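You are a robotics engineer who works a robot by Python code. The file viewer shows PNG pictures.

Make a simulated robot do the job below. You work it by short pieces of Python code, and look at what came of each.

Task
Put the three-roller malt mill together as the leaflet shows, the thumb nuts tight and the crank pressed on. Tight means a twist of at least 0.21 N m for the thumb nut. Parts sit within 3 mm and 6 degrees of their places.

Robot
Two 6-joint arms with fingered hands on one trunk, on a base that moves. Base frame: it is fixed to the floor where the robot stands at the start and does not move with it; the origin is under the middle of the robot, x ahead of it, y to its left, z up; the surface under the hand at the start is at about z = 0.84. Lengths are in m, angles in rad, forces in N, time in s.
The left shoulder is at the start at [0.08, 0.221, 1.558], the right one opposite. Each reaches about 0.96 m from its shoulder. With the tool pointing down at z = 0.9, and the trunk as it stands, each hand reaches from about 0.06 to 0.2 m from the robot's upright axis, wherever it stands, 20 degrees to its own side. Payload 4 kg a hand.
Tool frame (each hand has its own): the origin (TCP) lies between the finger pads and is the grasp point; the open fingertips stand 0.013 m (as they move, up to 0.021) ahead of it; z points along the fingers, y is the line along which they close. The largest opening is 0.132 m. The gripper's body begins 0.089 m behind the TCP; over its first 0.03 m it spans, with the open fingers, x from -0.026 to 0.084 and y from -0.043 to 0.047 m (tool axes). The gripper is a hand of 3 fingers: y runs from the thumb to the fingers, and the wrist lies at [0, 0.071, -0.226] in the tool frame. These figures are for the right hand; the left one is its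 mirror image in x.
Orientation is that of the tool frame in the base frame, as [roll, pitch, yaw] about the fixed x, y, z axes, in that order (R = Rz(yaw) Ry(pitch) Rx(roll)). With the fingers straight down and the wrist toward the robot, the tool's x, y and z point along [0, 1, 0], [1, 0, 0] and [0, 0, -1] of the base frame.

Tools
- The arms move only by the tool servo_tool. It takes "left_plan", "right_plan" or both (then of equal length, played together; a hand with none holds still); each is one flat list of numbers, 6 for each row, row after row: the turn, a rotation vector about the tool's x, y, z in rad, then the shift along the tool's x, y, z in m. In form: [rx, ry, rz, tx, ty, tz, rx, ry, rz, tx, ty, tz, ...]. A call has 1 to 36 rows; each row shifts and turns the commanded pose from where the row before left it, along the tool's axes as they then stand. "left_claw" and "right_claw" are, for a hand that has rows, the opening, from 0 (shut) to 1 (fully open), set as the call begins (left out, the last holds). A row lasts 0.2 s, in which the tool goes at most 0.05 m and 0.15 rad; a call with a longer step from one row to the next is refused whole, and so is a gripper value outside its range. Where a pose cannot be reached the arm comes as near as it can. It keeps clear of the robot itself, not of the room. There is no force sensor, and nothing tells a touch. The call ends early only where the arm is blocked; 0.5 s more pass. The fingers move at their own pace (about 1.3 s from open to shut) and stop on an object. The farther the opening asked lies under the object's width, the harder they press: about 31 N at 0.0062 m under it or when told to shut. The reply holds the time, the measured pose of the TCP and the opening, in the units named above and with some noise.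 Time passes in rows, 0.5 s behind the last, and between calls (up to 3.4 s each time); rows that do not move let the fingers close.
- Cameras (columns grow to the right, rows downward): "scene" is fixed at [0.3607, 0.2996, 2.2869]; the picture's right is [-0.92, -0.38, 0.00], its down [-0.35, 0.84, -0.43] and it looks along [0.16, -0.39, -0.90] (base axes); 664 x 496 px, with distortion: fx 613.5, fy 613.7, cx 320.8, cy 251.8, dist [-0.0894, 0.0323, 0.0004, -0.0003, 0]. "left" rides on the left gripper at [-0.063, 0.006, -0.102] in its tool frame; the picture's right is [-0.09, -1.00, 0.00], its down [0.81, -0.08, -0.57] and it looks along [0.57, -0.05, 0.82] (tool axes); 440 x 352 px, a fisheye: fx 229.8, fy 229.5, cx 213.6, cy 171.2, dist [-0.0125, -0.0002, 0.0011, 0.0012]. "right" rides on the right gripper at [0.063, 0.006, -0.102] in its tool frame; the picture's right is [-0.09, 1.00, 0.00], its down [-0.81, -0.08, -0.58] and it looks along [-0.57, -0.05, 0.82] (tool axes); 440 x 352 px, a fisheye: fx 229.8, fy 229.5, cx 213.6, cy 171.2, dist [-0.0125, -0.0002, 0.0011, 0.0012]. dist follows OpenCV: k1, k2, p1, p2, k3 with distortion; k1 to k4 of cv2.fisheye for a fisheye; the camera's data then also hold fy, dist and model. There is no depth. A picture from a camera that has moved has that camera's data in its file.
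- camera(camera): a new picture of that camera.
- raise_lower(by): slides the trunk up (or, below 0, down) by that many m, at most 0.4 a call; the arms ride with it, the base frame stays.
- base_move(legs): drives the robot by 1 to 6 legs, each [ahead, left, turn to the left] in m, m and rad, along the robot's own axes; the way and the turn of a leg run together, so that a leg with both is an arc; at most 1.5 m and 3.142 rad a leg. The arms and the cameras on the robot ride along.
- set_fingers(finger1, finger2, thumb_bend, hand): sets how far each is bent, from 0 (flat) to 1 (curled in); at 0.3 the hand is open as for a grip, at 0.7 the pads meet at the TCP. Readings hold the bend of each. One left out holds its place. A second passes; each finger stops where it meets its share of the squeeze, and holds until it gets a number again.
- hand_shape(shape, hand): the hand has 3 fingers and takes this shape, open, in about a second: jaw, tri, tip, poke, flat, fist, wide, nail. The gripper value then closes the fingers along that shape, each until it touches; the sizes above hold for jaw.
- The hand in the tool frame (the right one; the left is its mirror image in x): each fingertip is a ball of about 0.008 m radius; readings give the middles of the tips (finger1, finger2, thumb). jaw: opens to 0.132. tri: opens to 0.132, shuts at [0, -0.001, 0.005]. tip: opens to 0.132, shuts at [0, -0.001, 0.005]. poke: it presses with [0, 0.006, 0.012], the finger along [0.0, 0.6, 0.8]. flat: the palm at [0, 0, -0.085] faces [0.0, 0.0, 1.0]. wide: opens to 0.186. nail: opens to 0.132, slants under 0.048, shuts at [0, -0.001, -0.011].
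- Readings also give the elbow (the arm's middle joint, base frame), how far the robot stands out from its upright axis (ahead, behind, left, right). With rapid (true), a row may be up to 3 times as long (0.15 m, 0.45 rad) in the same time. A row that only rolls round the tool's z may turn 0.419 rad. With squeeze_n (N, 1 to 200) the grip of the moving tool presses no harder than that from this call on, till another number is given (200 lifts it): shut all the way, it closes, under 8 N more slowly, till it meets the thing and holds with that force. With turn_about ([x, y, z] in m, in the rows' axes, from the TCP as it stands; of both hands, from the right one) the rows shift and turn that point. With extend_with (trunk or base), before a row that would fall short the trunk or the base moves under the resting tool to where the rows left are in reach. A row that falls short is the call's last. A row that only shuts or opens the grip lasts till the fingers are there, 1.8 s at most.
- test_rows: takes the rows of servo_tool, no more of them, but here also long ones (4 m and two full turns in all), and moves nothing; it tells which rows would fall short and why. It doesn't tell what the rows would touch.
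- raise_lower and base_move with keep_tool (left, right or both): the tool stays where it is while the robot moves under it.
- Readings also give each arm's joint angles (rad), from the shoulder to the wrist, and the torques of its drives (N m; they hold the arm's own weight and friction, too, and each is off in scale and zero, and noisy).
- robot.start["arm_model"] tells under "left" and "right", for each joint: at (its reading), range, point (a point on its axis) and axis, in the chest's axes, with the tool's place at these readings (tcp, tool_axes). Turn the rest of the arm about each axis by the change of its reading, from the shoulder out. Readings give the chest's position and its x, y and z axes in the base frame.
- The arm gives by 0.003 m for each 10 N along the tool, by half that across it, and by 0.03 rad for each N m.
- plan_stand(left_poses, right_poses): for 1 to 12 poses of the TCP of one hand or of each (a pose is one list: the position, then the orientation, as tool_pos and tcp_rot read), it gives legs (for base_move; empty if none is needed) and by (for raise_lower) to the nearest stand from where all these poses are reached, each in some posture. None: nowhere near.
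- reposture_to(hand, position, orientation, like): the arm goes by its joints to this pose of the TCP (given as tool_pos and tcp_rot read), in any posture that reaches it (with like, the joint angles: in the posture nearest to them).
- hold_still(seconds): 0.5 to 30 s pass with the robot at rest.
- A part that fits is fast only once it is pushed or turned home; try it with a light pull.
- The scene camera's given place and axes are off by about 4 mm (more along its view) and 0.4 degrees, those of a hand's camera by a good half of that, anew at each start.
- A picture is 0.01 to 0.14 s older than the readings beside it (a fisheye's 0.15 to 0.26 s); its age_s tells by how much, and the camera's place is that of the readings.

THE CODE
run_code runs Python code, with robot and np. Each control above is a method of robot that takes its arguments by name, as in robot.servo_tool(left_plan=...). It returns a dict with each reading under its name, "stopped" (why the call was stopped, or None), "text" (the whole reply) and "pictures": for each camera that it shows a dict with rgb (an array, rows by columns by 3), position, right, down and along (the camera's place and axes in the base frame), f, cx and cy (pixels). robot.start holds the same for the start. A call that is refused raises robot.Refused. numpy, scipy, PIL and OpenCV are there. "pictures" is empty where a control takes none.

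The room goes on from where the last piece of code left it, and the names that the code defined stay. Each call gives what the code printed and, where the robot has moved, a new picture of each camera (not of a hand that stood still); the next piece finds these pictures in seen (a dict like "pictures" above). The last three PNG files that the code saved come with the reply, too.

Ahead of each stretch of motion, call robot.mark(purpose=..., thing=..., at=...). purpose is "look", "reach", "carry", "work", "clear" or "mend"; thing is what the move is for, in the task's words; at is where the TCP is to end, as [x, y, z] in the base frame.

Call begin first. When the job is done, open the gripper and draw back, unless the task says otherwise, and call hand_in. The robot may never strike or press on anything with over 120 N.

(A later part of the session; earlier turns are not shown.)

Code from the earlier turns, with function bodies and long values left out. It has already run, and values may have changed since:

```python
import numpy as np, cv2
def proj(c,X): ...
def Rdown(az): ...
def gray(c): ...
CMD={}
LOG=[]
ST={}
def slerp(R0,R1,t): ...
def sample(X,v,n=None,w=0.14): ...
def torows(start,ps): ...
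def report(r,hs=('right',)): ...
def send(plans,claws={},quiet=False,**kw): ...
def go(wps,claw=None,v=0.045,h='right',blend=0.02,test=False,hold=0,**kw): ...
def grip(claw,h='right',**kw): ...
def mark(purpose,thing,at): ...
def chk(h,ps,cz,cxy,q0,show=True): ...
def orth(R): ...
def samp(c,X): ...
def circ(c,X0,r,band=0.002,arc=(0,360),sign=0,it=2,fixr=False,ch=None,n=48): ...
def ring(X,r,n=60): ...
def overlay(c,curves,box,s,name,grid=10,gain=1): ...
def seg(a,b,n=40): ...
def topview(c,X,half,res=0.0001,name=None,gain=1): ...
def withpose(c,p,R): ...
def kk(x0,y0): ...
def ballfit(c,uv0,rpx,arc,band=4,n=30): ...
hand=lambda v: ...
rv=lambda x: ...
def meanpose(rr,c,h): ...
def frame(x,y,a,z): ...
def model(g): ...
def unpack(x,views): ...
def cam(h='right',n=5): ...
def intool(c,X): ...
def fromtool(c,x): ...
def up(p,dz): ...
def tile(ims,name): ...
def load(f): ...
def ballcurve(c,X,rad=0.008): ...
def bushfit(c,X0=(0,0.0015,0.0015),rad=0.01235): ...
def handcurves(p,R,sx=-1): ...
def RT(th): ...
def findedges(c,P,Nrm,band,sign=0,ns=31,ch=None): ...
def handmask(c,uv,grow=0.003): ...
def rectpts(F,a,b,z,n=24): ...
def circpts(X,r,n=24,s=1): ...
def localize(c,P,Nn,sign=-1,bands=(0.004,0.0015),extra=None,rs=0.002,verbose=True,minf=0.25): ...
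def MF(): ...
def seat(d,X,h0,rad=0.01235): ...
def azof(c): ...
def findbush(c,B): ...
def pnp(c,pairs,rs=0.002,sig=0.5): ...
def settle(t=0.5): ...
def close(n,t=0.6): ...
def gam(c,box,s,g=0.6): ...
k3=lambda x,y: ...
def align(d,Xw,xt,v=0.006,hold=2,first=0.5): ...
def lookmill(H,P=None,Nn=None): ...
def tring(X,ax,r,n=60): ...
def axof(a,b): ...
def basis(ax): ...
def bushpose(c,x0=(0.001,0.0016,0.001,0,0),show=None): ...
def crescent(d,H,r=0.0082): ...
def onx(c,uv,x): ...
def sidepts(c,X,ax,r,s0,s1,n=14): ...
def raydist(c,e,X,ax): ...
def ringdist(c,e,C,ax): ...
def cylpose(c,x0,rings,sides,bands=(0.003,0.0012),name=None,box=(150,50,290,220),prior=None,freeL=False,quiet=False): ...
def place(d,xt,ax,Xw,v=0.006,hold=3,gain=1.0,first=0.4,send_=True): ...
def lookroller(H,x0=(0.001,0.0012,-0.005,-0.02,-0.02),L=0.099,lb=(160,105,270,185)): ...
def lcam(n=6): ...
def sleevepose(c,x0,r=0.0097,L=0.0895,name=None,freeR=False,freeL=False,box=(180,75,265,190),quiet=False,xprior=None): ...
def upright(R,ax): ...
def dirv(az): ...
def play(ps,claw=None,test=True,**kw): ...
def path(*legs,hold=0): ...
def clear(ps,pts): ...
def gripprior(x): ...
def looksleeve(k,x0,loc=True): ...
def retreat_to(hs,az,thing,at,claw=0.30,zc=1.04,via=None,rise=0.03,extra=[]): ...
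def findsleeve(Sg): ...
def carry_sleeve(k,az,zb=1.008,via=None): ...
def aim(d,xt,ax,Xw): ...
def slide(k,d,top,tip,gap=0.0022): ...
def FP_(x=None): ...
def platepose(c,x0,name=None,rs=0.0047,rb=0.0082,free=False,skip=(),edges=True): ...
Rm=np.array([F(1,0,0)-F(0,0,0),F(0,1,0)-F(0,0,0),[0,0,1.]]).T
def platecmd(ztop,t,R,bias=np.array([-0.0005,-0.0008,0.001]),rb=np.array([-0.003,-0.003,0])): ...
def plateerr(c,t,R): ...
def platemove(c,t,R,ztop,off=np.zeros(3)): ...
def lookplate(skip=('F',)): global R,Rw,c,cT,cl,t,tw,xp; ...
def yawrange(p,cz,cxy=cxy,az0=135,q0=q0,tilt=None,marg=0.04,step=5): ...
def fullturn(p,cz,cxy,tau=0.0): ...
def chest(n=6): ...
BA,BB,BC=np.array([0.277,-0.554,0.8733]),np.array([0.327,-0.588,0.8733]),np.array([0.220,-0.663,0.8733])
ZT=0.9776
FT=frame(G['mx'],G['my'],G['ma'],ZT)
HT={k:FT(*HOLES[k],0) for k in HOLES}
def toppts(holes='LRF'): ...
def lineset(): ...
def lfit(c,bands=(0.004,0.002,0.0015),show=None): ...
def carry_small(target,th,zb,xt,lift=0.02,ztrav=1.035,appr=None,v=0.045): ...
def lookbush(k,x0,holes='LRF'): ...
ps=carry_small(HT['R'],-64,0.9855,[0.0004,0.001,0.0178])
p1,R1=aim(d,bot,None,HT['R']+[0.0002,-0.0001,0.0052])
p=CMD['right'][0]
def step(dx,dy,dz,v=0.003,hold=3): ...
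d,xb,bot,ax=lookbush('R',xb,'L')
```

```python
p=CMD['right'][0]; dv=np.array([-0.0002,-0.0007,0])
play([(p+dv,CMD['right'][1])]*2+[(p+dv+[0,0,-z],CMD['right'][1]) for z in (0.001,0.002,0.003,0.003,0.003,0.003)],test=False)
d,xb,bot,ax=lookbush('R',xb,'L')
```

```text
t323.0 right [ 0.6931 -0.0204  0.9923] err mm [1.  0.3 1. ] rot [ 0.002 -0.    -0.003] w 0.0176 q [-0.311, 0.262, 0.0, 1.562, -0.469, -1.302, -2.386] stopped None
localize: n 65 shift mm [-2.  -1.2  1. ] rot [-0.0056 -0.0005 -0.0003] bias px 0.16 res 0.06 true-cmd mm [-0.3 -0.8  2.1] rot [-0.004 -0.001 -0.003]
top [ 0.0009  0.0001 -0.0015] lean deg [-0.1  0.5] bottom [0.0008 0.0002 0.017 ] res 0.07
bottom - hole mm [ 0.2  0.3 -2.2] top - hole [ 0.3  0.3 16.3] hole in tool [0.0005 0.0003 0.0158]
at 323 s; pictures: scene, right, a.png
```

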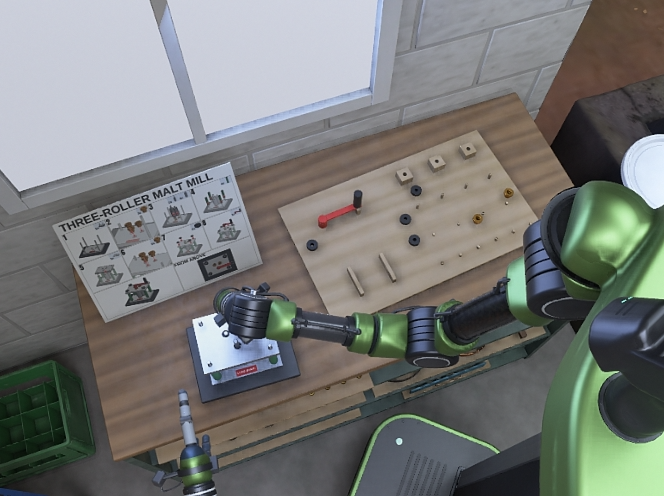

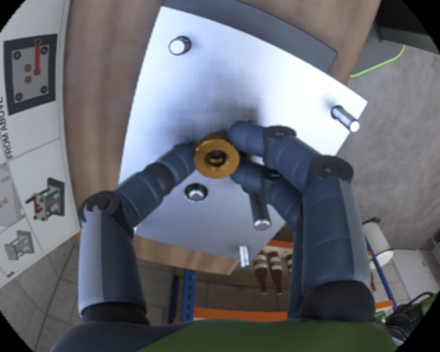

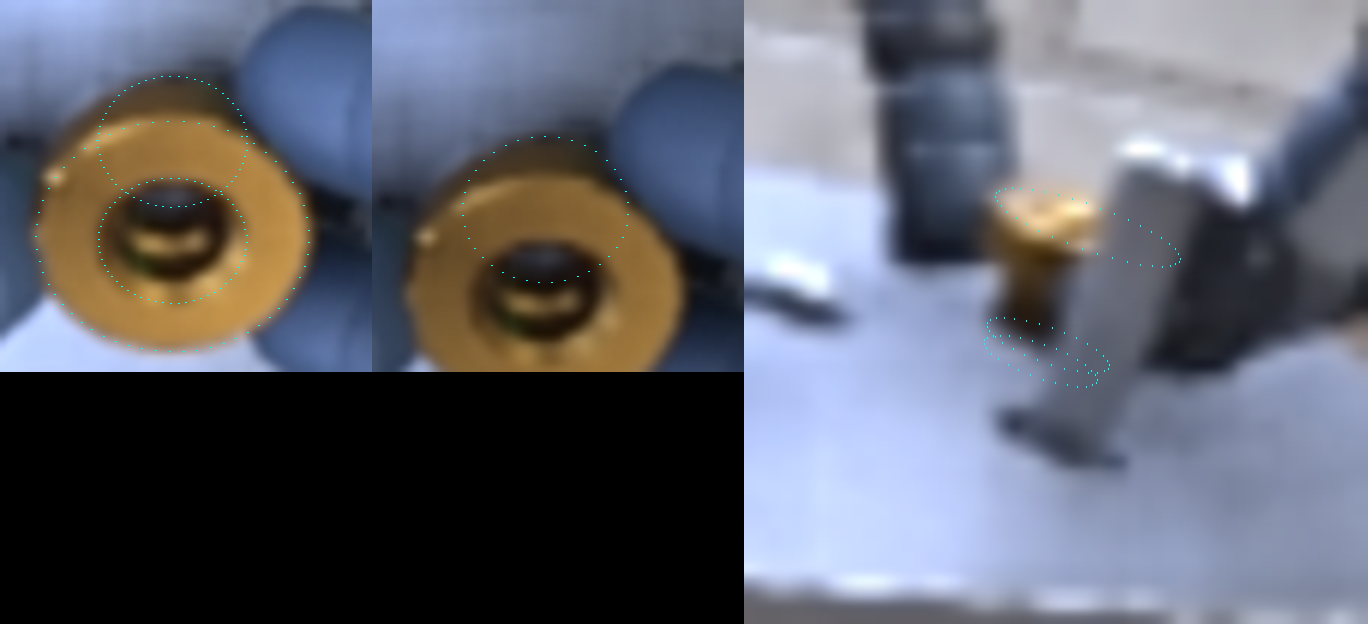

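```python
step(0,-0.1,-2.0,hold=0)
mark('clear','bush',up(CMD['right'][0],0.05))
grip(0.22); settle(0.5)
d,xb2,bot,ax=lookbush('R',(0.001,0.0,0.006,0,0),'L')
```

```text
t323.5 right [ 0.6931 -0.0204  0.9921] err mm [1.  0.4 2.8] rot [ 0.002 -0.    -0.003] w 0.0176 q [-0.311, 0.262, 0.0, 1.56, -0.469, -1.302, -2.386] stopped None
t325.2 right [ 0.6927 -0.0207  0.9919] err mm [0.6 0.1 2.6] rot [ 0.002 -0.    -0.003] w 0.0304 q [-0.311, 0.262, 0.0, 1.562, -0.469, -1.302, -2.386] stopped None
localize: n 66 shift mm [-1.2 -0.9  0.4] rot [-0.0042 -0.0001  0.0003] bias px 0.08 res 0.09 true-cmd mm [-0.6 -1.1  2.7] rot [-0.003 -0.    -0.003]
top [0.0008 0.0005 0.0061] lean deg [-3.2  0.3] bottom [-0.0002  0.0006  0.0246] res 0.13
bottom - hole mm [  0.    1.  -11.1] top - hole [-0.4  0.1  7.3] hole in tool [0.     0.0002 0.0144]
at 326 s; pictures: scene, right, a.png
```

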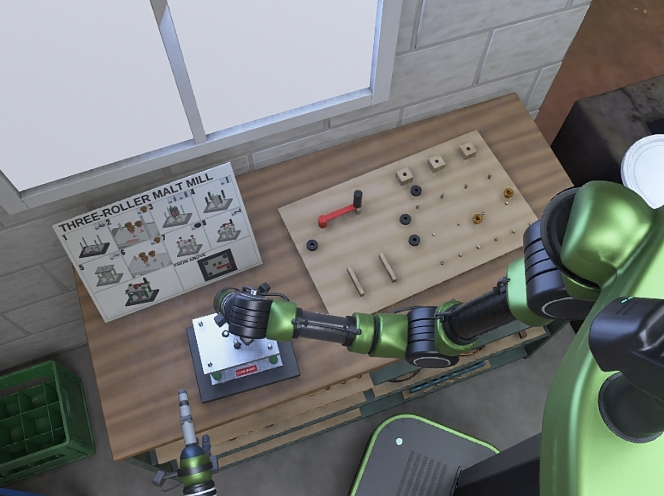

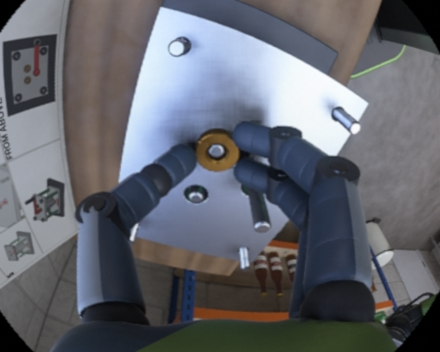

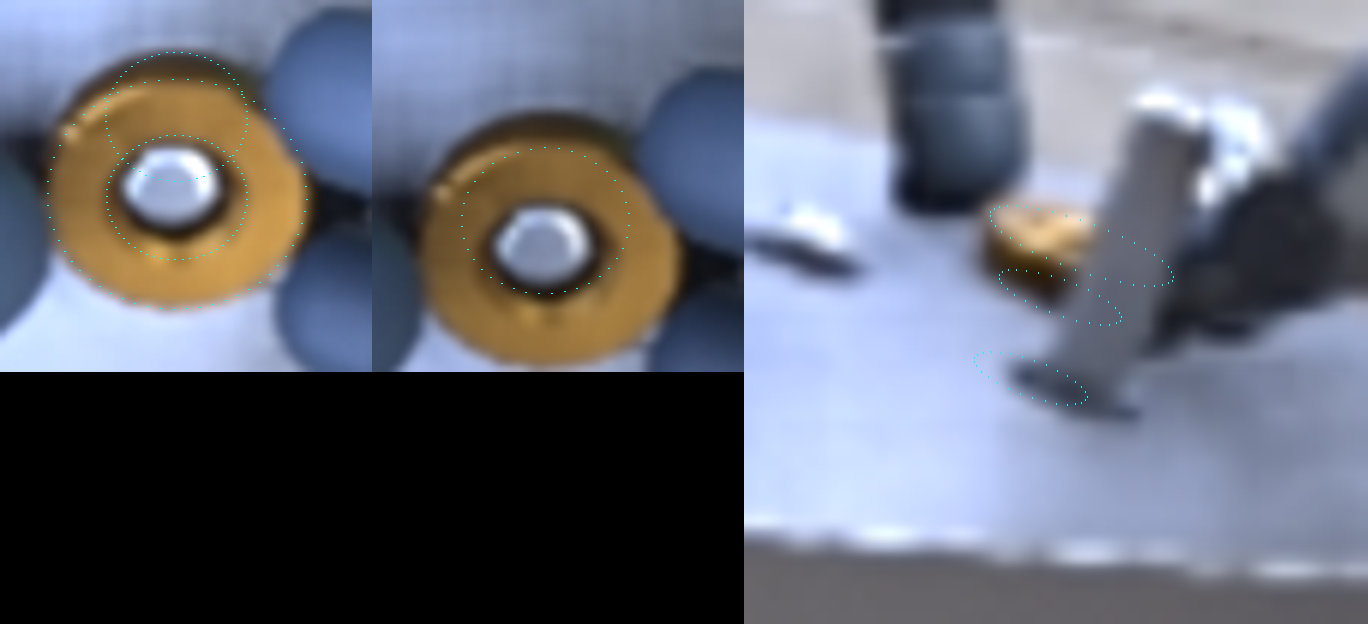

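```python
def to_tray(B_,az,thing,claw=0.30,h=0.018,zc=1.035):
    hs=up(B_,h)-np.array([0.001,0,0.001]); p,Rc=CMD['right']; u=(hs-p)*[1,1,0]; L=np.linalg.norm(u); u/=L; Re=Rdown(az)
    W=[(np.r_[p[:2],zc-0.005],None),(np.r_[(p+u*0.04)[:2],zc+0.005],None),(np.r_[(p+u*0.15)[:2],zc+0.005],slerp(Rc,Re,0.2)),(np.r_[(hs-u*0.05)[:2],0.965],slerp(Rc,Re,0.95)),(up(hs,0.03),Re),(hs,Re)]
    ps=path(([(up(p,0.016),None)],0.010,0),(W,0.045,0.015),hold=3)
    mark('reach',thing,B_); return ps
ps=to_tray(BA,33,'bush')
# open a little more only once above the plate
play(ps[:3],test=True); play(ps[3:],0.30) if False else None
play(ps[3:],0.30)
c=cam('right',6); X=findbush(c,BA); print(X); X=X[0]
print(intool(c,X)); overlay(c,[ring(X,0.01235)],(120,60,320,220),5,'a.png',0)
```

```text
t326.9 right [ 0.6924 -0.0206  1.0062] err mm [0.3 0.2 3.3] rot [ 0.004 -0.001 -0.001] w 0.03 q [-0.311, 0.265, 0.0, 1.595, -0.464, -1.335, -2.403] stopped None
t332.2 right [ 0.2766 -0.5552  0.8924] err mm [ 0.6 -1.2  2.1] rot [ 0.001 -0.005  0.006] w 0.0406 q [1.171, 0.089, 0.0, 1.494, -0.682, -1.459, -1.719] stopped None
(array([ 0.2778, -0.5531,  0.8733]), np.float64(0.012374474794219192), np.float64(0.07104686101530035))
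[0.001  0.0014 0.0197]
at 332 s; pictures: scene, right, a.png
```

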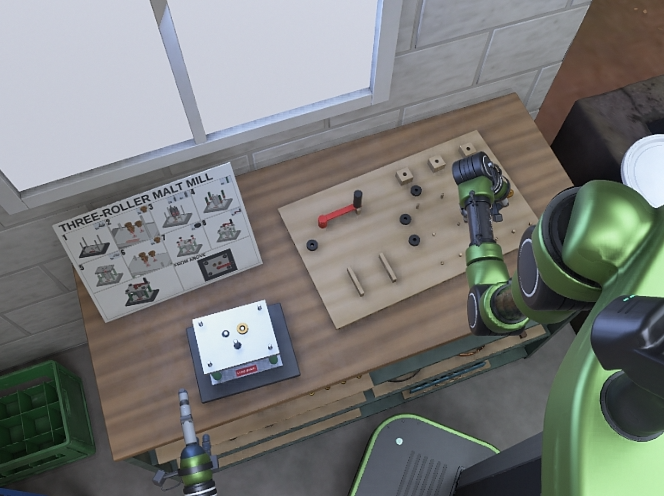

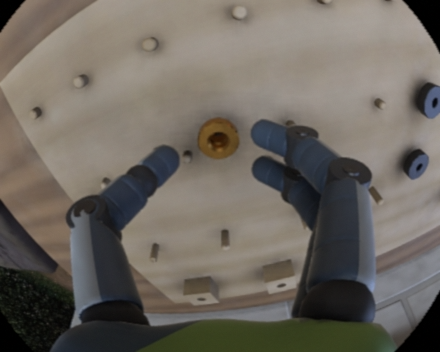

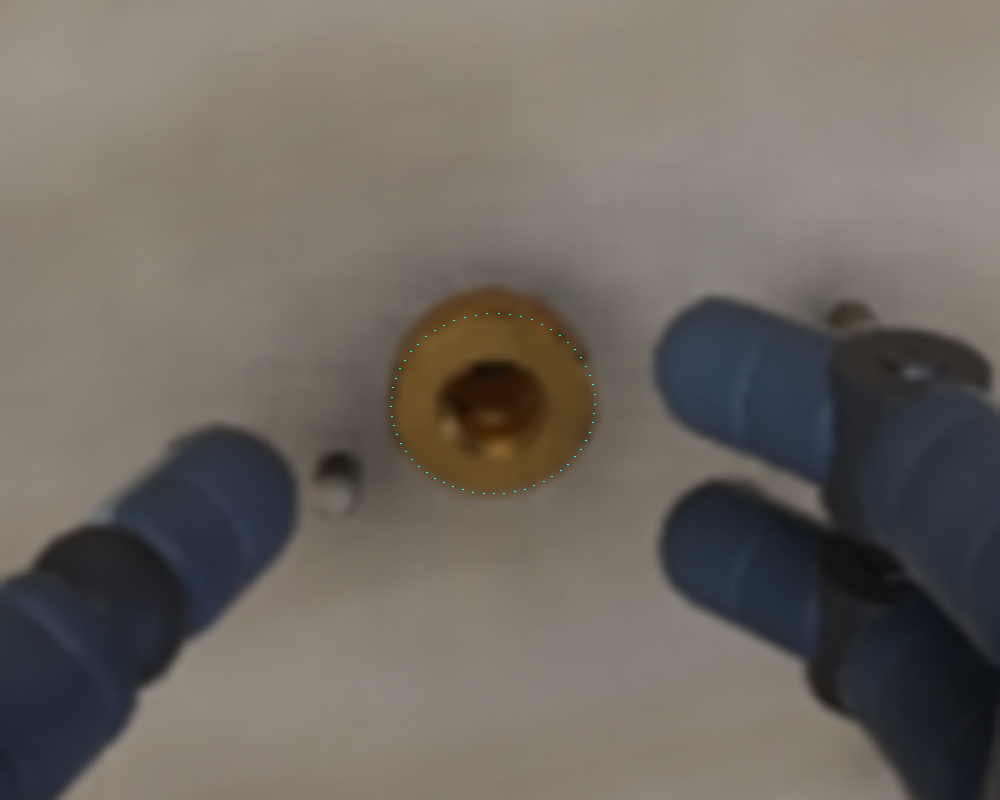

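```python
align(c,X,[0.0002,0.0014,0.002],v=0.010,hold=2)
c=cam('right',4); print('before closing',bushfit(c)[0])
close(7)
c=cam('right',6); ims=[]; xb=bushpose(c,show=ims); tile(ims+[gam(c,(170,110,290,200),5)],'a.png')
for th in (-112,-116,-120):
    ps=carry_small(HT['L'],th,0.9865,[0.0004,0.0005,0.0178]); print(th,len(ps),robot.test_rows(right_plan=torows(CMD['right'],ps))['text'])
print(np.array([np.r_[(q-FT(0,0,0))@Rm] for q,_ in ps[-14:]])*1000)
```

```text
move mm [ -0.3   0.7 -17.7]
t333.4 right [ 0.2775 -0.5541  0.8742] err mm [ 1.8 -0.8  1.6] rot [ 0.001 -0.005  0.006] w 0.0406 q [1.171, 0.091, 0.0, 1.436, -0.688, -1.419, -1.682] stopped None
before closing [-0.0009  0.0007  0.0006]
w 0.0164 [[0.012, 0.0158, 0.006], [-0.0118, 0.0175, 0.0052], [-0.0005, -0.0168, 0.0044]]
top [-0.0033  0.0021  0.0104] lean deg [-8.9  7.2] bottom [-0.0062  0.0044  0.0285] res 0.34
-112 31 every row is in reach
right fingertips at the last pose, as now bent (base frame): [[0.708, 0.014, 0.998], [0.731, 0.022, 0.999], [0.729, -0.014, 1.0]]
-116 31 every row is in reach
right fingertips at the last pose, as now bent (base frame): [[0.709, 0.016, 0.998], [0.732, 0.022, 0.999], [0.728, -0.014, 1.0]]
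-120 31 every row is in reach
right fingertips at the last pose, as now bent (base frame): [[0.711, 0.016, 0.998], [0.734, 0.021, 0.999], [0.727, -0.015, 1.0]]
[[177.6604  55.3519  55.215 ]
 [135.5159  46.0519  57.2457]
 [ 93.3249  36.7416  57.4   ]
 [ 51.1327  27.4311  57.4   ]
 [  8.9405  18.1206  57.4   ]
 [-14.4194  12.9658  45.6545]
 [-15.1876  12.7963  43.0352]
 [-16.7241  12.4572  37.7966]
 [-18.6446  12.0334  31.2483]
 [-19.925   11.7509  26.8828]
 [-20.5652  11.6096  24.7   ]
 [-20.5652  11.6096  24.7   ]
 [-20.5652  11.6096  24.7   ]
 [-20.5652  11.6096  24.7   ]]
at 336 s; pictures: scene, right, a.png
```

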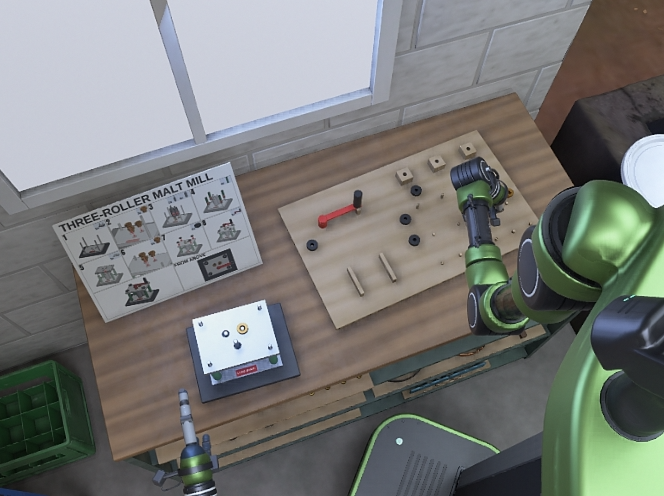

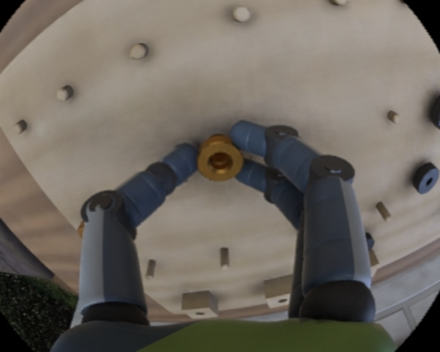

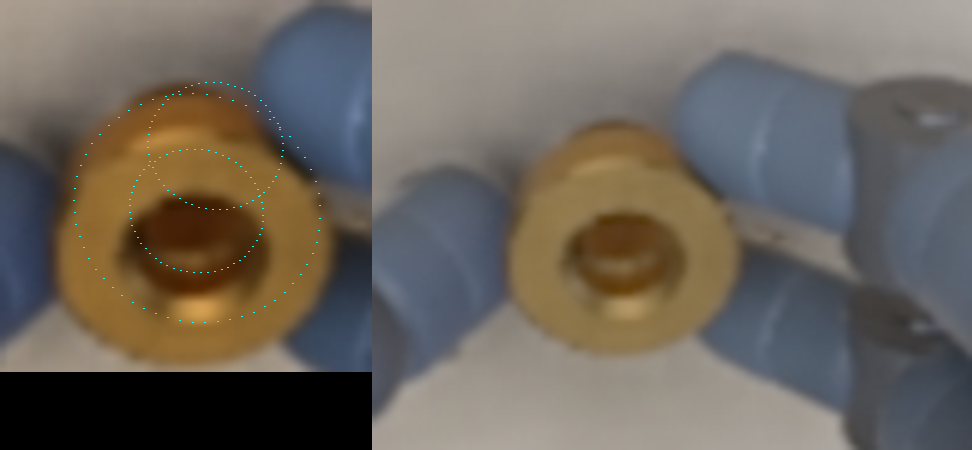

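```python
print(bushfit(c,(0,0.0025,-0.003))[0])
ims=[]; xb=bushpose(c,(0.0003,0.0025,-0.0035,0,0),show=ims); xb=bushpose(c,xb,show=ims); tile(ims+[gam(c,(188,120,250,182),8)],'a.png')
```

```text
[-0.0007  0.0017 -0.0013]
top [ 0.0002  0.0018 -0.0032] lean deg [ 0.9 -0.8] bottom [0.0005 0.0016 0.0153] res 0.08
top [ 0.0002  0.0018 -0.0032] lean deg [ 0.9 -0.8] bottom [0.0005 0.0016 0.0153] res 0.08
at 336 s; pictures: a.png
```

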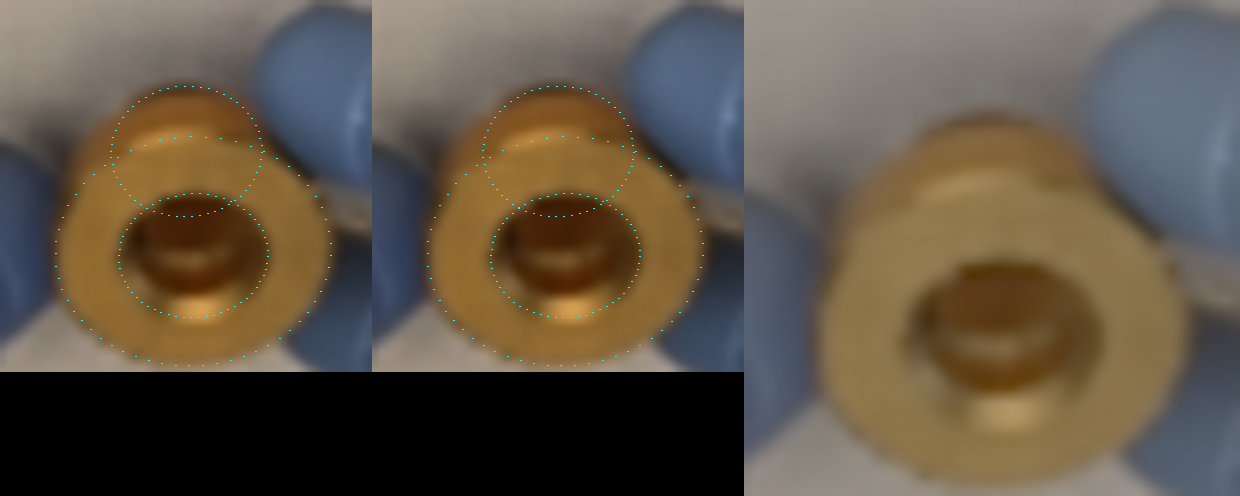

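```python
mark('carry','bush',up(HT['L'],0.008))
ps=carry_small(HT['L'],-117,0.9865,[-0.0003,0.0016,0.0165],ztrav=1.038); play(ps)
d,xb,bot,ax=lookbush('L',xb,'')
```

```text
t342.9 right [0.7234 0.0015 1.0026] err mm [0.9 0.1 1.6] rot [ 0.001 -0.001 -0.005] w 0.0163 q [-0.368, 0.539, 0.0, 1.166, -0.705, -1.778, -1.529] stopped None
localize: n 48 shift mm [-1.1 -0.6  0.2] rot [-0.0012 -0.      0.0006] bias px 0.21 res 0.09 true-cmd mm [-0.1 -0.9  1.9] rot [-0.002 -0.    -0.005]
top [-0.0006  0.0012 -0.0028] lean deg [1.6 0.3] bottom [-0.0001  0.0013  0.0157] res 0.07
bottom - hole mm [ 1.3 -0.6  8.6] top - hole [ 1.8 -0.5 27.1] hole in tool [0.0004 0.0021 0.0253]
at 343 s; pictures: scene, right, a.png
```

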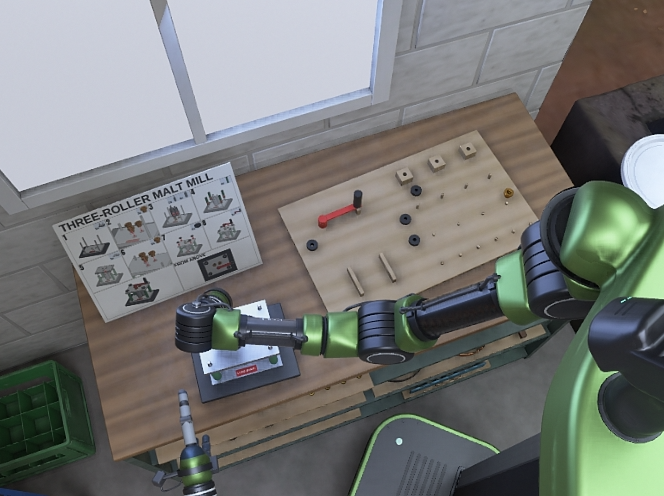

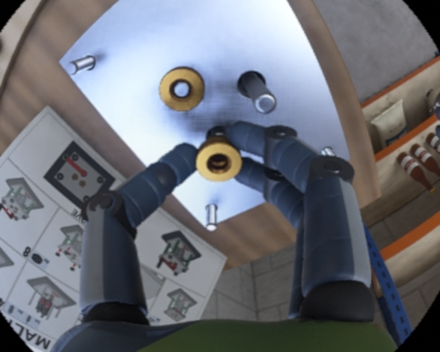

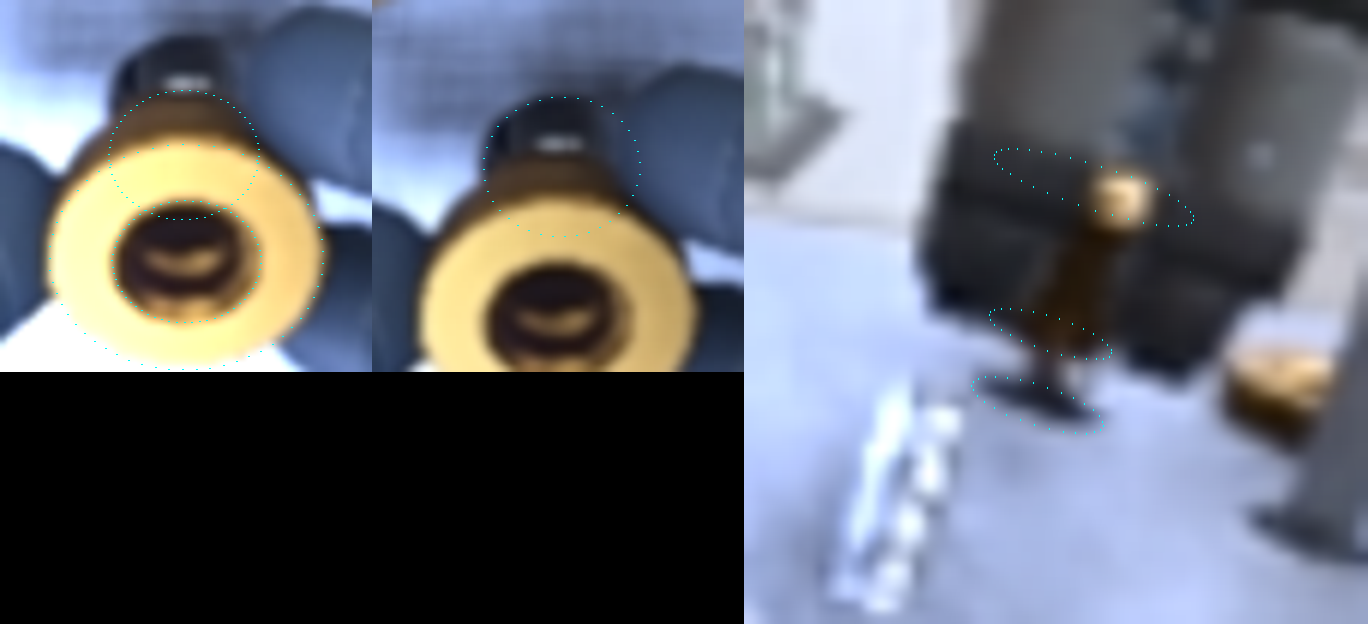

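```python
p1,R1=aim(d,bot,None,HT['L']+[-0.0001,-0.0002,0.0058]); p=CMD['right'][0]
play(path(([(np.r_[p1[:2],p[2]-0.001],R1),(p1,R1)],0.003,0.0005),hold=3),test=False)
d,xb,bot,ax=lookbush('L',xb,'')
```

```text
t344.2 right [0.7218 0.0013 0.9993] err mm [ 0.6 -0.5  1.1] rot [ 0.001 -0.001 -0.005] w 0.0163 q [-0.372, 0.536, 0.0, 1.166, -0.705, -1.775, -1.524] stopped None
localize: n 47 shift mm [-1.7 -0.6  0.1] rot [-0.0006  0.      0.0005] bias px 0.08 res 0.08 true-cmd mm [-0.6 -1.3  1.7] rot [-0.001 -0.001 -0.005]
top [-0.0005  0.0012 -0.0029] lean deg [1.8 0.4] bottom [0.0001 0.0013 0.0155] res 0.07
bottom - hole mm [-0.8 -0.6  5.7] top - hole [-0.2 -0.6 24.2] hole in tool [-0.0015  0.0018  0.0222]
at 344 s; pictures: scene, right, a.png
```

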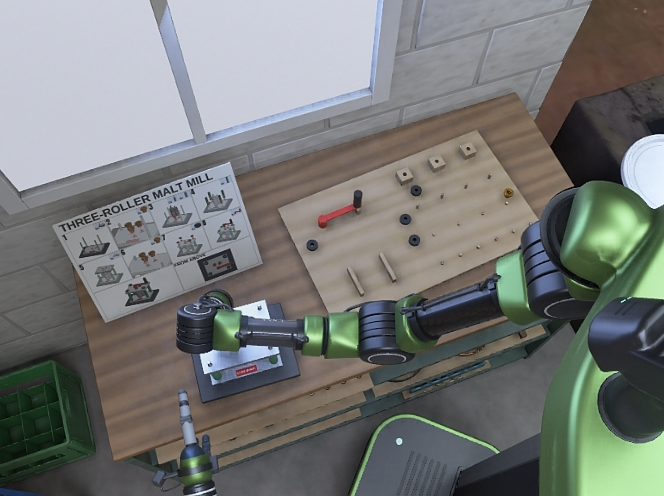

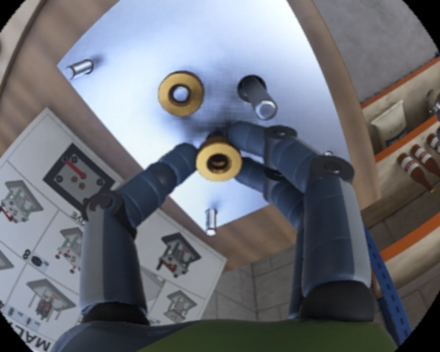

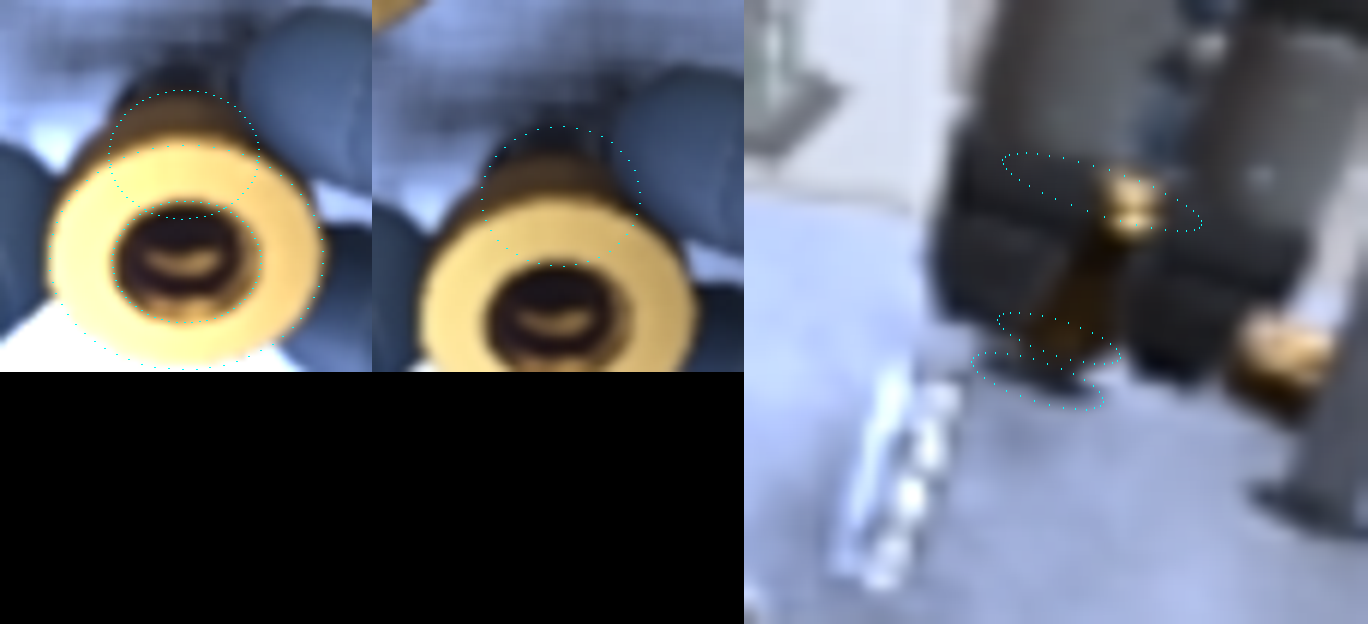

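```python
def rows(lst,claw=None,**kw):
    p,Rc=CMD['right']; return play([(p+np.array(v)/1000,Rc) for v in lst],claw,test=False,**kw)
rows([(0.1,0.1,-0.8),(0.2,0.2,-2),(0.4,0.3,-3.2),(0.5,0.4,-4.3),(0.5,0.4,-4.3),(0.5,0.4,-4.3),(0.5,0.4,-4.3)])
d,xb,bot,ax=lookbush('L',xb,''); print(crescent(d,HT['L']))
```

```text
t345.7 right [0.7228 0.0022 0.9947] err mm [1.1 0.  0.8] rot [ 0.001 -0.001 -0.005] w 0.0163 q [-0.372, 0.538, 0.0, 1.15, -0.703, -1.765, -1.515] stopped None
localize: n 48 shift mm [-1.7 -1.3  0.1] rot [-0.0011  0.0009  0.    ] bias px 0.13 res 0.07 true-cmd mm [-0.7 -1.2  1.9] rot [-0.002  0.    -0.005]
top [-0.0004  0.0011 -0.0031] lean deg [2.  0.8] bottom [0.0003 0.0014 0.0154] res 0.09
bottom - hole mm [-0.6 -0.   1.8] top - hole [ 0.1 -0.1 20.3] hole in tool [-0.001   0.0013  0.0182]
[0.37, 0.62, 0.89, 0.93, 0.86, 0.46, 0.52]
at 346 s; pictures: scene, right, a.png
```

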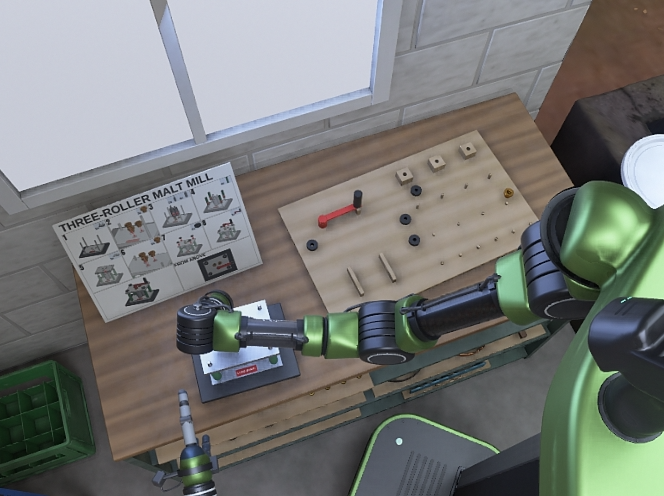

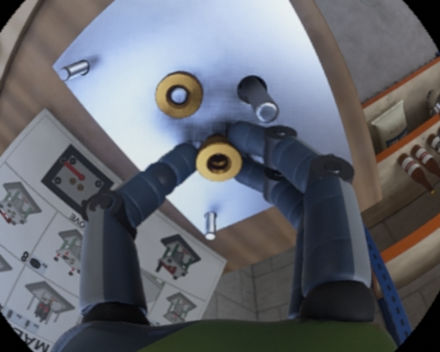

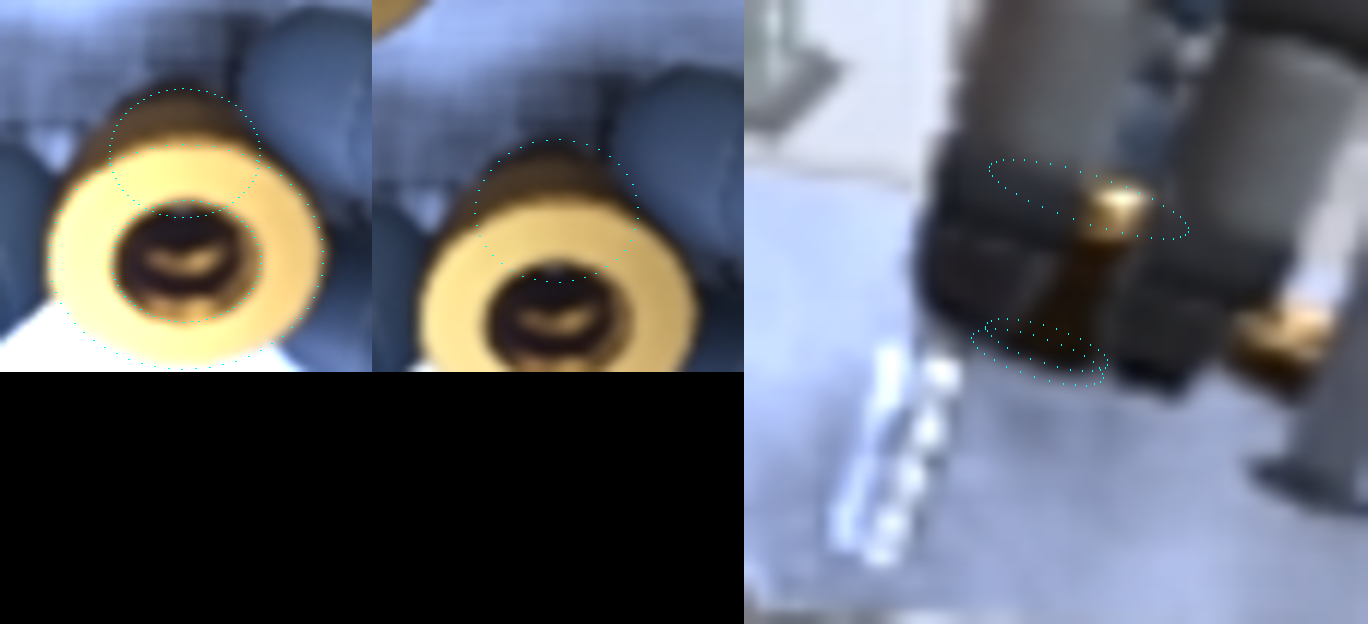

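```python
rows([(0.6,0.1,0),(0.6,0.1,-0.3),(0.6,0.1,-1.4),(0.6,0.1,-2.6),(0.6,0.1,-3.8),(0.6,0.1,-3.8),(0.6,0.1,-3.8),(0.6,0.1,-3.8)])
d,xb,bot,ax=lookbush('L',xb,'')
```

```text
t347.4 right [0.7231 0.0019 0.9933] err mm [ 0.8 -0.4  3.2] rot [-0.001 -0.001 -0.005] w 0.0163 q [-0.372, 0.539, 0.0, 1.138, -0.703, -1.758, -1.51] stopped None
localize: n 48 shift mm [-1.8 -0.7  0.1] rot [-0.0003  0.0002  0.0003] bias px 0.28 res 0.07 true-cmd mm [-0.9 -1.3  3.4] rot [-0.002 -0.001 -0.005]
top [-0.0003  0.0012 -0.0032] lean deg [2.4 0.3] bottom [0.0004 0.0013 0.0153] res 0.10
bottom - hole mm [-0.3 -0.2 -0.4] top - hole [ 0.4 -0.1 18.1] hole in tool [-0.0006  0.0014  0.0159]
at 347 s; pictures: scene, a.png
```

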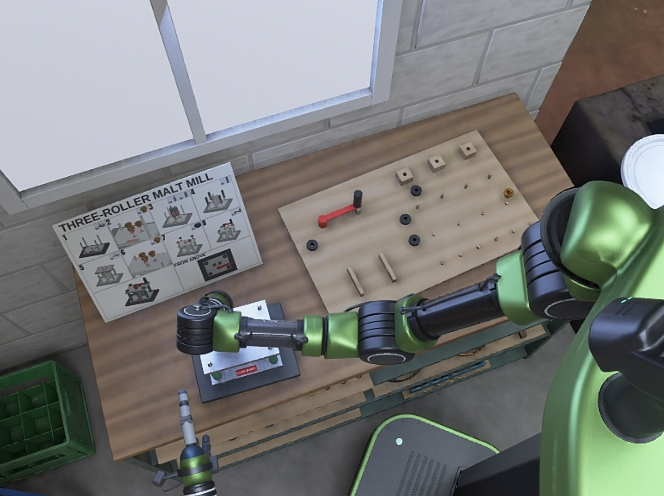

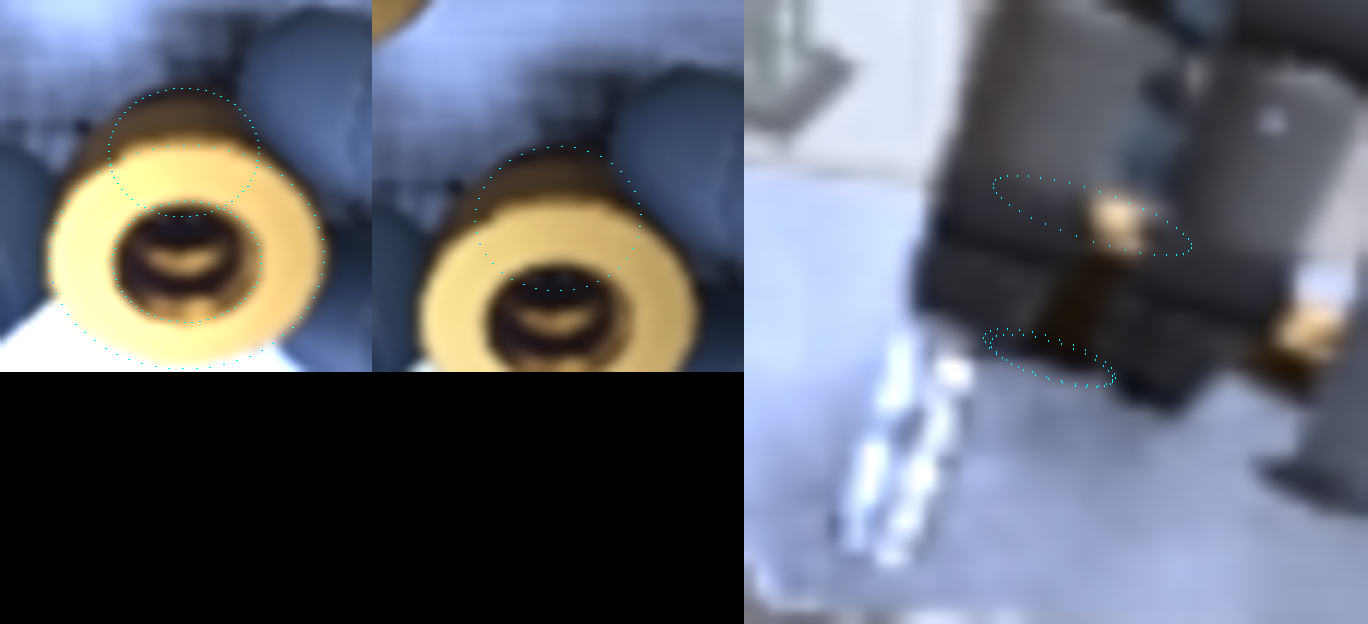

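```python
rows([(0.3,0.1,-0.7),(0.3,0.1,-1.4),(0.3,0.1,-2.0),(0.3,0.1,-2.0),(0.3,0.1,-2.0),(0.3,0.1,-2.0)])
d,xb,bot,ax=lookbush('L',xb,''); print(ST['r']['right_joint torques'])
```

```text
t348.7 right [0.7232 0.0017 0.993 ] err mm [ 0.6 -0.7  4.9] rot [-0.003 -0.004 -0.006] w 0.0164 q [-0.372, 0.543, 0.0, 1.133, -0.705, -1.756, -1.506] stopped None
localize: n 48 shift mm [-0.9 -0.8  0.4] rot [-0.      0.0003 -0.0001] bias px 0.08 res 0.05 true-cmd mm [-1.  -1.7  5. ] rot [-0.005 -0.002 -0.006]
top [-0.0004  0.0014 -0.0033] lean deg [3.6 1.1] bottom [0.0007 0.0017 0.0151] res 0.08
bottom - hole mm [-0.5 -0.1 -0.7] top - hole [ 0.7 -0.2 17.8] hole in tool [-0.0005  0.0018  0.0154]
[0.32, 16.59, 0.58, 5.05, 0.07, 0.18, 0.28]
at 349 s; pictures: scene, a.png
```

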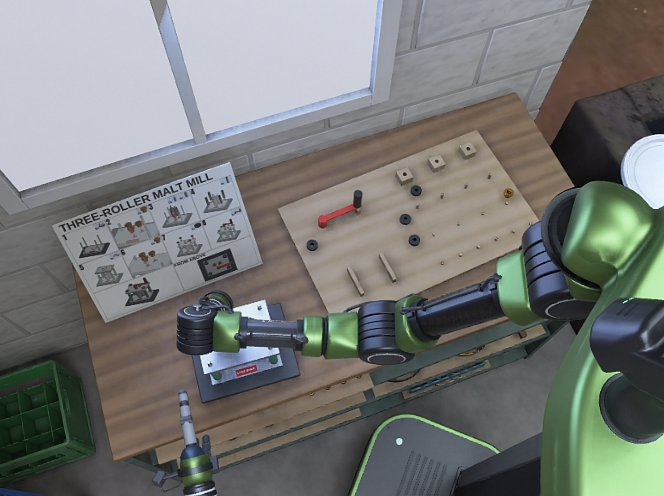

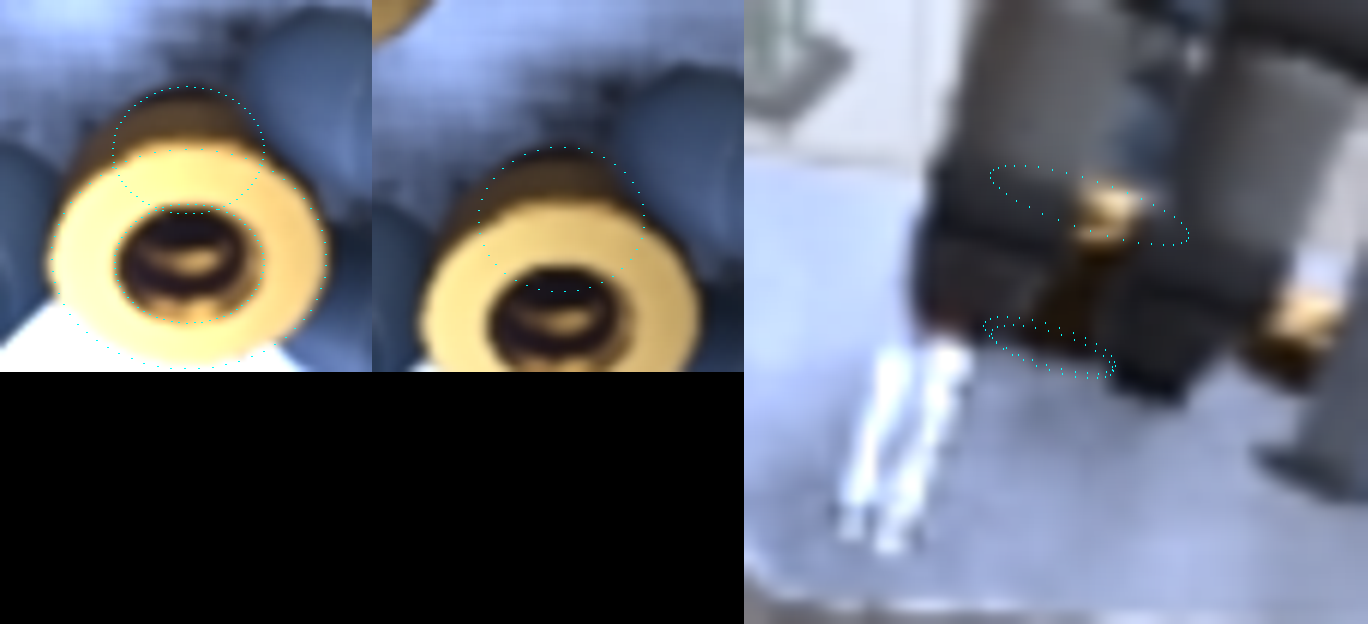

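```python
rows([(0,0,2.0),(0.2,0,3.6),(0.5,0.05,3.8),(0.8,0.1,3.6),(0.8,0.1,2.6),(0.8,0.1,1.6),(0.8,0.1,0.8),(0.8,0.1,0.8),(0.8,0.1,0.8),(0.8,0.1,0.8)])
d,xb,bot,ax=lookbush('L',xb,''); print(ST['r']['right_joint torques'])
```

```text
t350.8 right [0.7245 0.0029 0.9918] err mm [1.1 0.4 2.9] rot [-0.001 -0.003 -0.004] w 0.0162 q [-0.372, 0.545, 0.0, 1.129, -0.703, -1.756, -1.506] stopped None
localize: n 47 shift mm [-2.  -0.9  1. ] rot [-0.0005  0.0004 -0.0003] bias px 0.04 res 0.05 true-cmd mm [-1.1 -1.2  4.3] rot [-0.003 -0.002 -0.005]
top [-0.0003  0.0013 -0.0034] lean deg [4.7 0.4] bottom [0.0012 0.0014 0.015 ] res 0.11
bottom - hole mm [-0.2  0.1 -0.4] top - hole [ 1.3  0.3 18. ] hole in tool [0.0003 0.0013 0.0156]
[0.04, 18.01, 0.32, 5.46, -0.09, 0.15, 0.25]
at 351 s; pictures: scene, a.png
```

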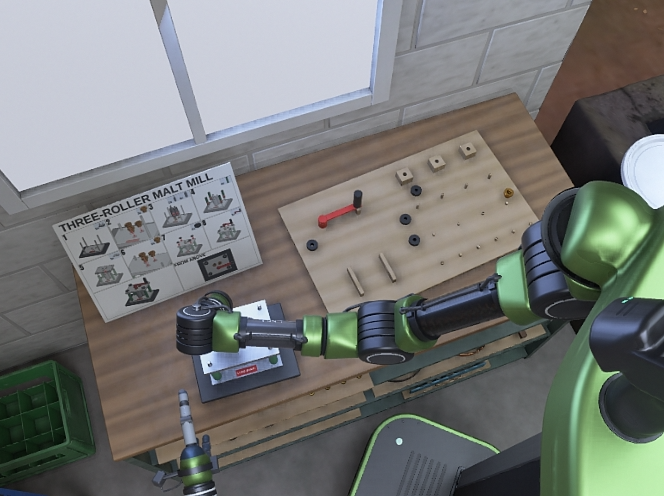

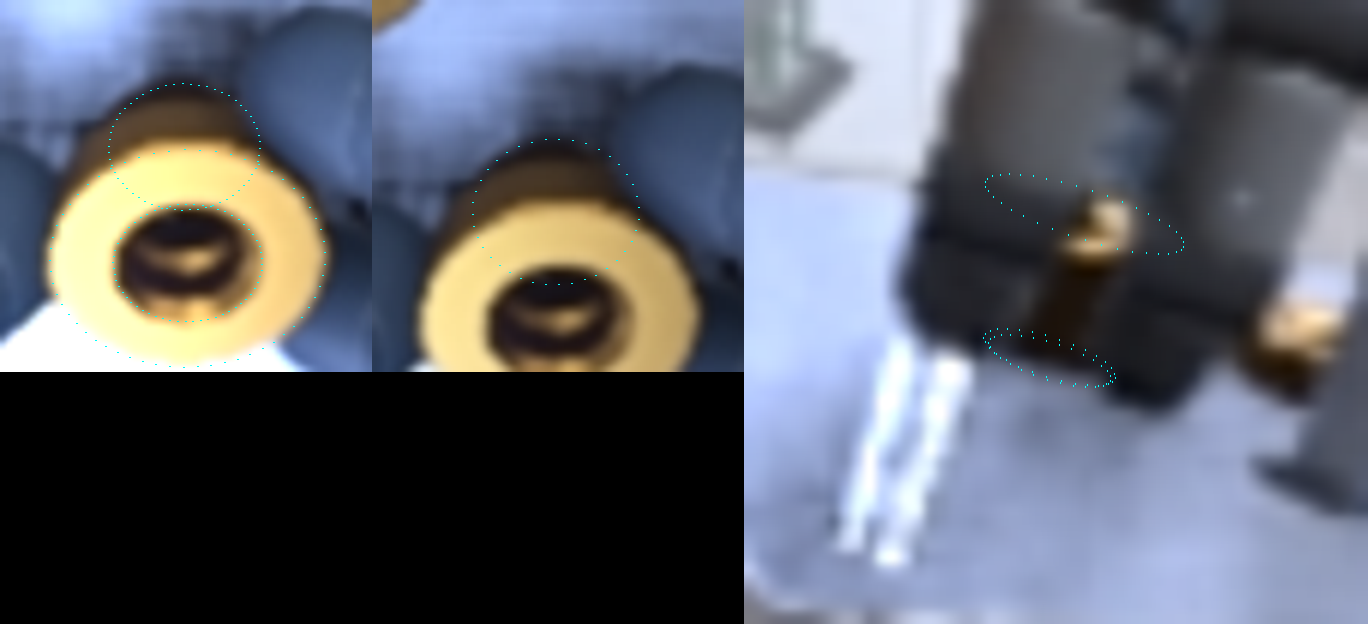

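```python
tipsw=fromtool(d,d['tips']); print('tip centres above plate mm',((tipsw[:,2]-ZT)*1000).round(1))
cl=lcam(14); u,v=proj(cl,HT['L']).round().astype(int)
cv=[ring(HT['L'],0.0082,30)]+[np.r_[q[:2],ZT] for q in tipsw]
for q in tipsw[:2]:
    w=cl['position']-q; w/=np.linalg.norm(w); cv.append(tring(q,w,0.008,30))
im=overlay(dict(cl,rgb=255*(cl['rgb']/255)**0.55),cv,(u-14,v-24,u+26,v+24),18,None,0).rotate(90,expand=True)
tile([im,gam(d,(195,118,245,165),15,0.55)],'a.png')
for l in LOG[-16:]: print(round(l[1]['time_s'],1),l[1]['right_joint torques'],np.round((np.array(l[1]['right_tool_pos'])-l[0]['right'][0])*1000,1) if 'right_tool_pos' in l[1] else '')
```

```text
tip centres above plate mm [10.3 10.2 11.2]
318.6 [1.2, 13.42, 0.33, 7.82, -0.29, 0.12, 0.04] [1.6 0.5 0.5]
319.8 [0.46, 13.63, 0.38, 7.87, -0.3, 0.12, 0.08] [1.4 1.2 1.9]
321.3 [-0.17, 13.79, 0.19, 7.3, -0.3, 0.18, 0.07] [0.5 1.2 1.6]
323.0 [0.72, 13.81, 0.46, 7.84, -0.4, 0.12, 0.09] [1.  0.3 1. ]
323.5 [0.44, 13.44, 0.49, 6.8, -0.37, 0.16, 0.18] [1.  0.4 2.8]
325.2 [0.13, 12.86, 0.2, 6.07, -0.27, -0.02, 0.15] [0.6 0.1 2.6]
326.9 [1.29, 14.21, 0.31, 7.14, -0.19, 0.07, -0.01] [0.3 0.2 3.3]
332.2 [0.11, 9.3, 0.53, 7.83, -0.44, -0.05, 0.14] [ 0.6 -1.2  2.1]
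333.4 [0.09, 10.33, 0.44, 6.58, -0.55, -0.12, 0.07] [ 1.8 -0.8  1.6]
335.1 [0.39, 9.24, 0.18, 7.13, -0.36, -0.2, 0.05] [ 1.8 -0.9  1.7]
342.9 [0.99, 17.8, 0.22, 7.53, -0.58, -0.26, 0.0] [0.9 0.1 1.6]
344.2 [0.5, 18.55, 0.71, 6.94, -0.54, -0.13, 0.11] [ 0.6 -0.5  1.1]
345.7 [0.43, 18.57, 0.13, 7.07, -0.52, -0.14, 0.09] [1.1 0.  0.8]
347.4 [0.42, 18.48, 0.22, 6.9, -0.39, -0.11, 0.16] [ 0.8 -0.4  3.2]
348.7 [0.32, 16.59, 0.58, 5.05, 0.07, 0.18, 0.28] [ 0.6 -0.7  4.9]
350.8 [0.04, 18.01, 0.32, 5.46, -0.09, 0.15, 0.25] [1.1 0.4 2.9]
at 351 s; pictures: a.png
```

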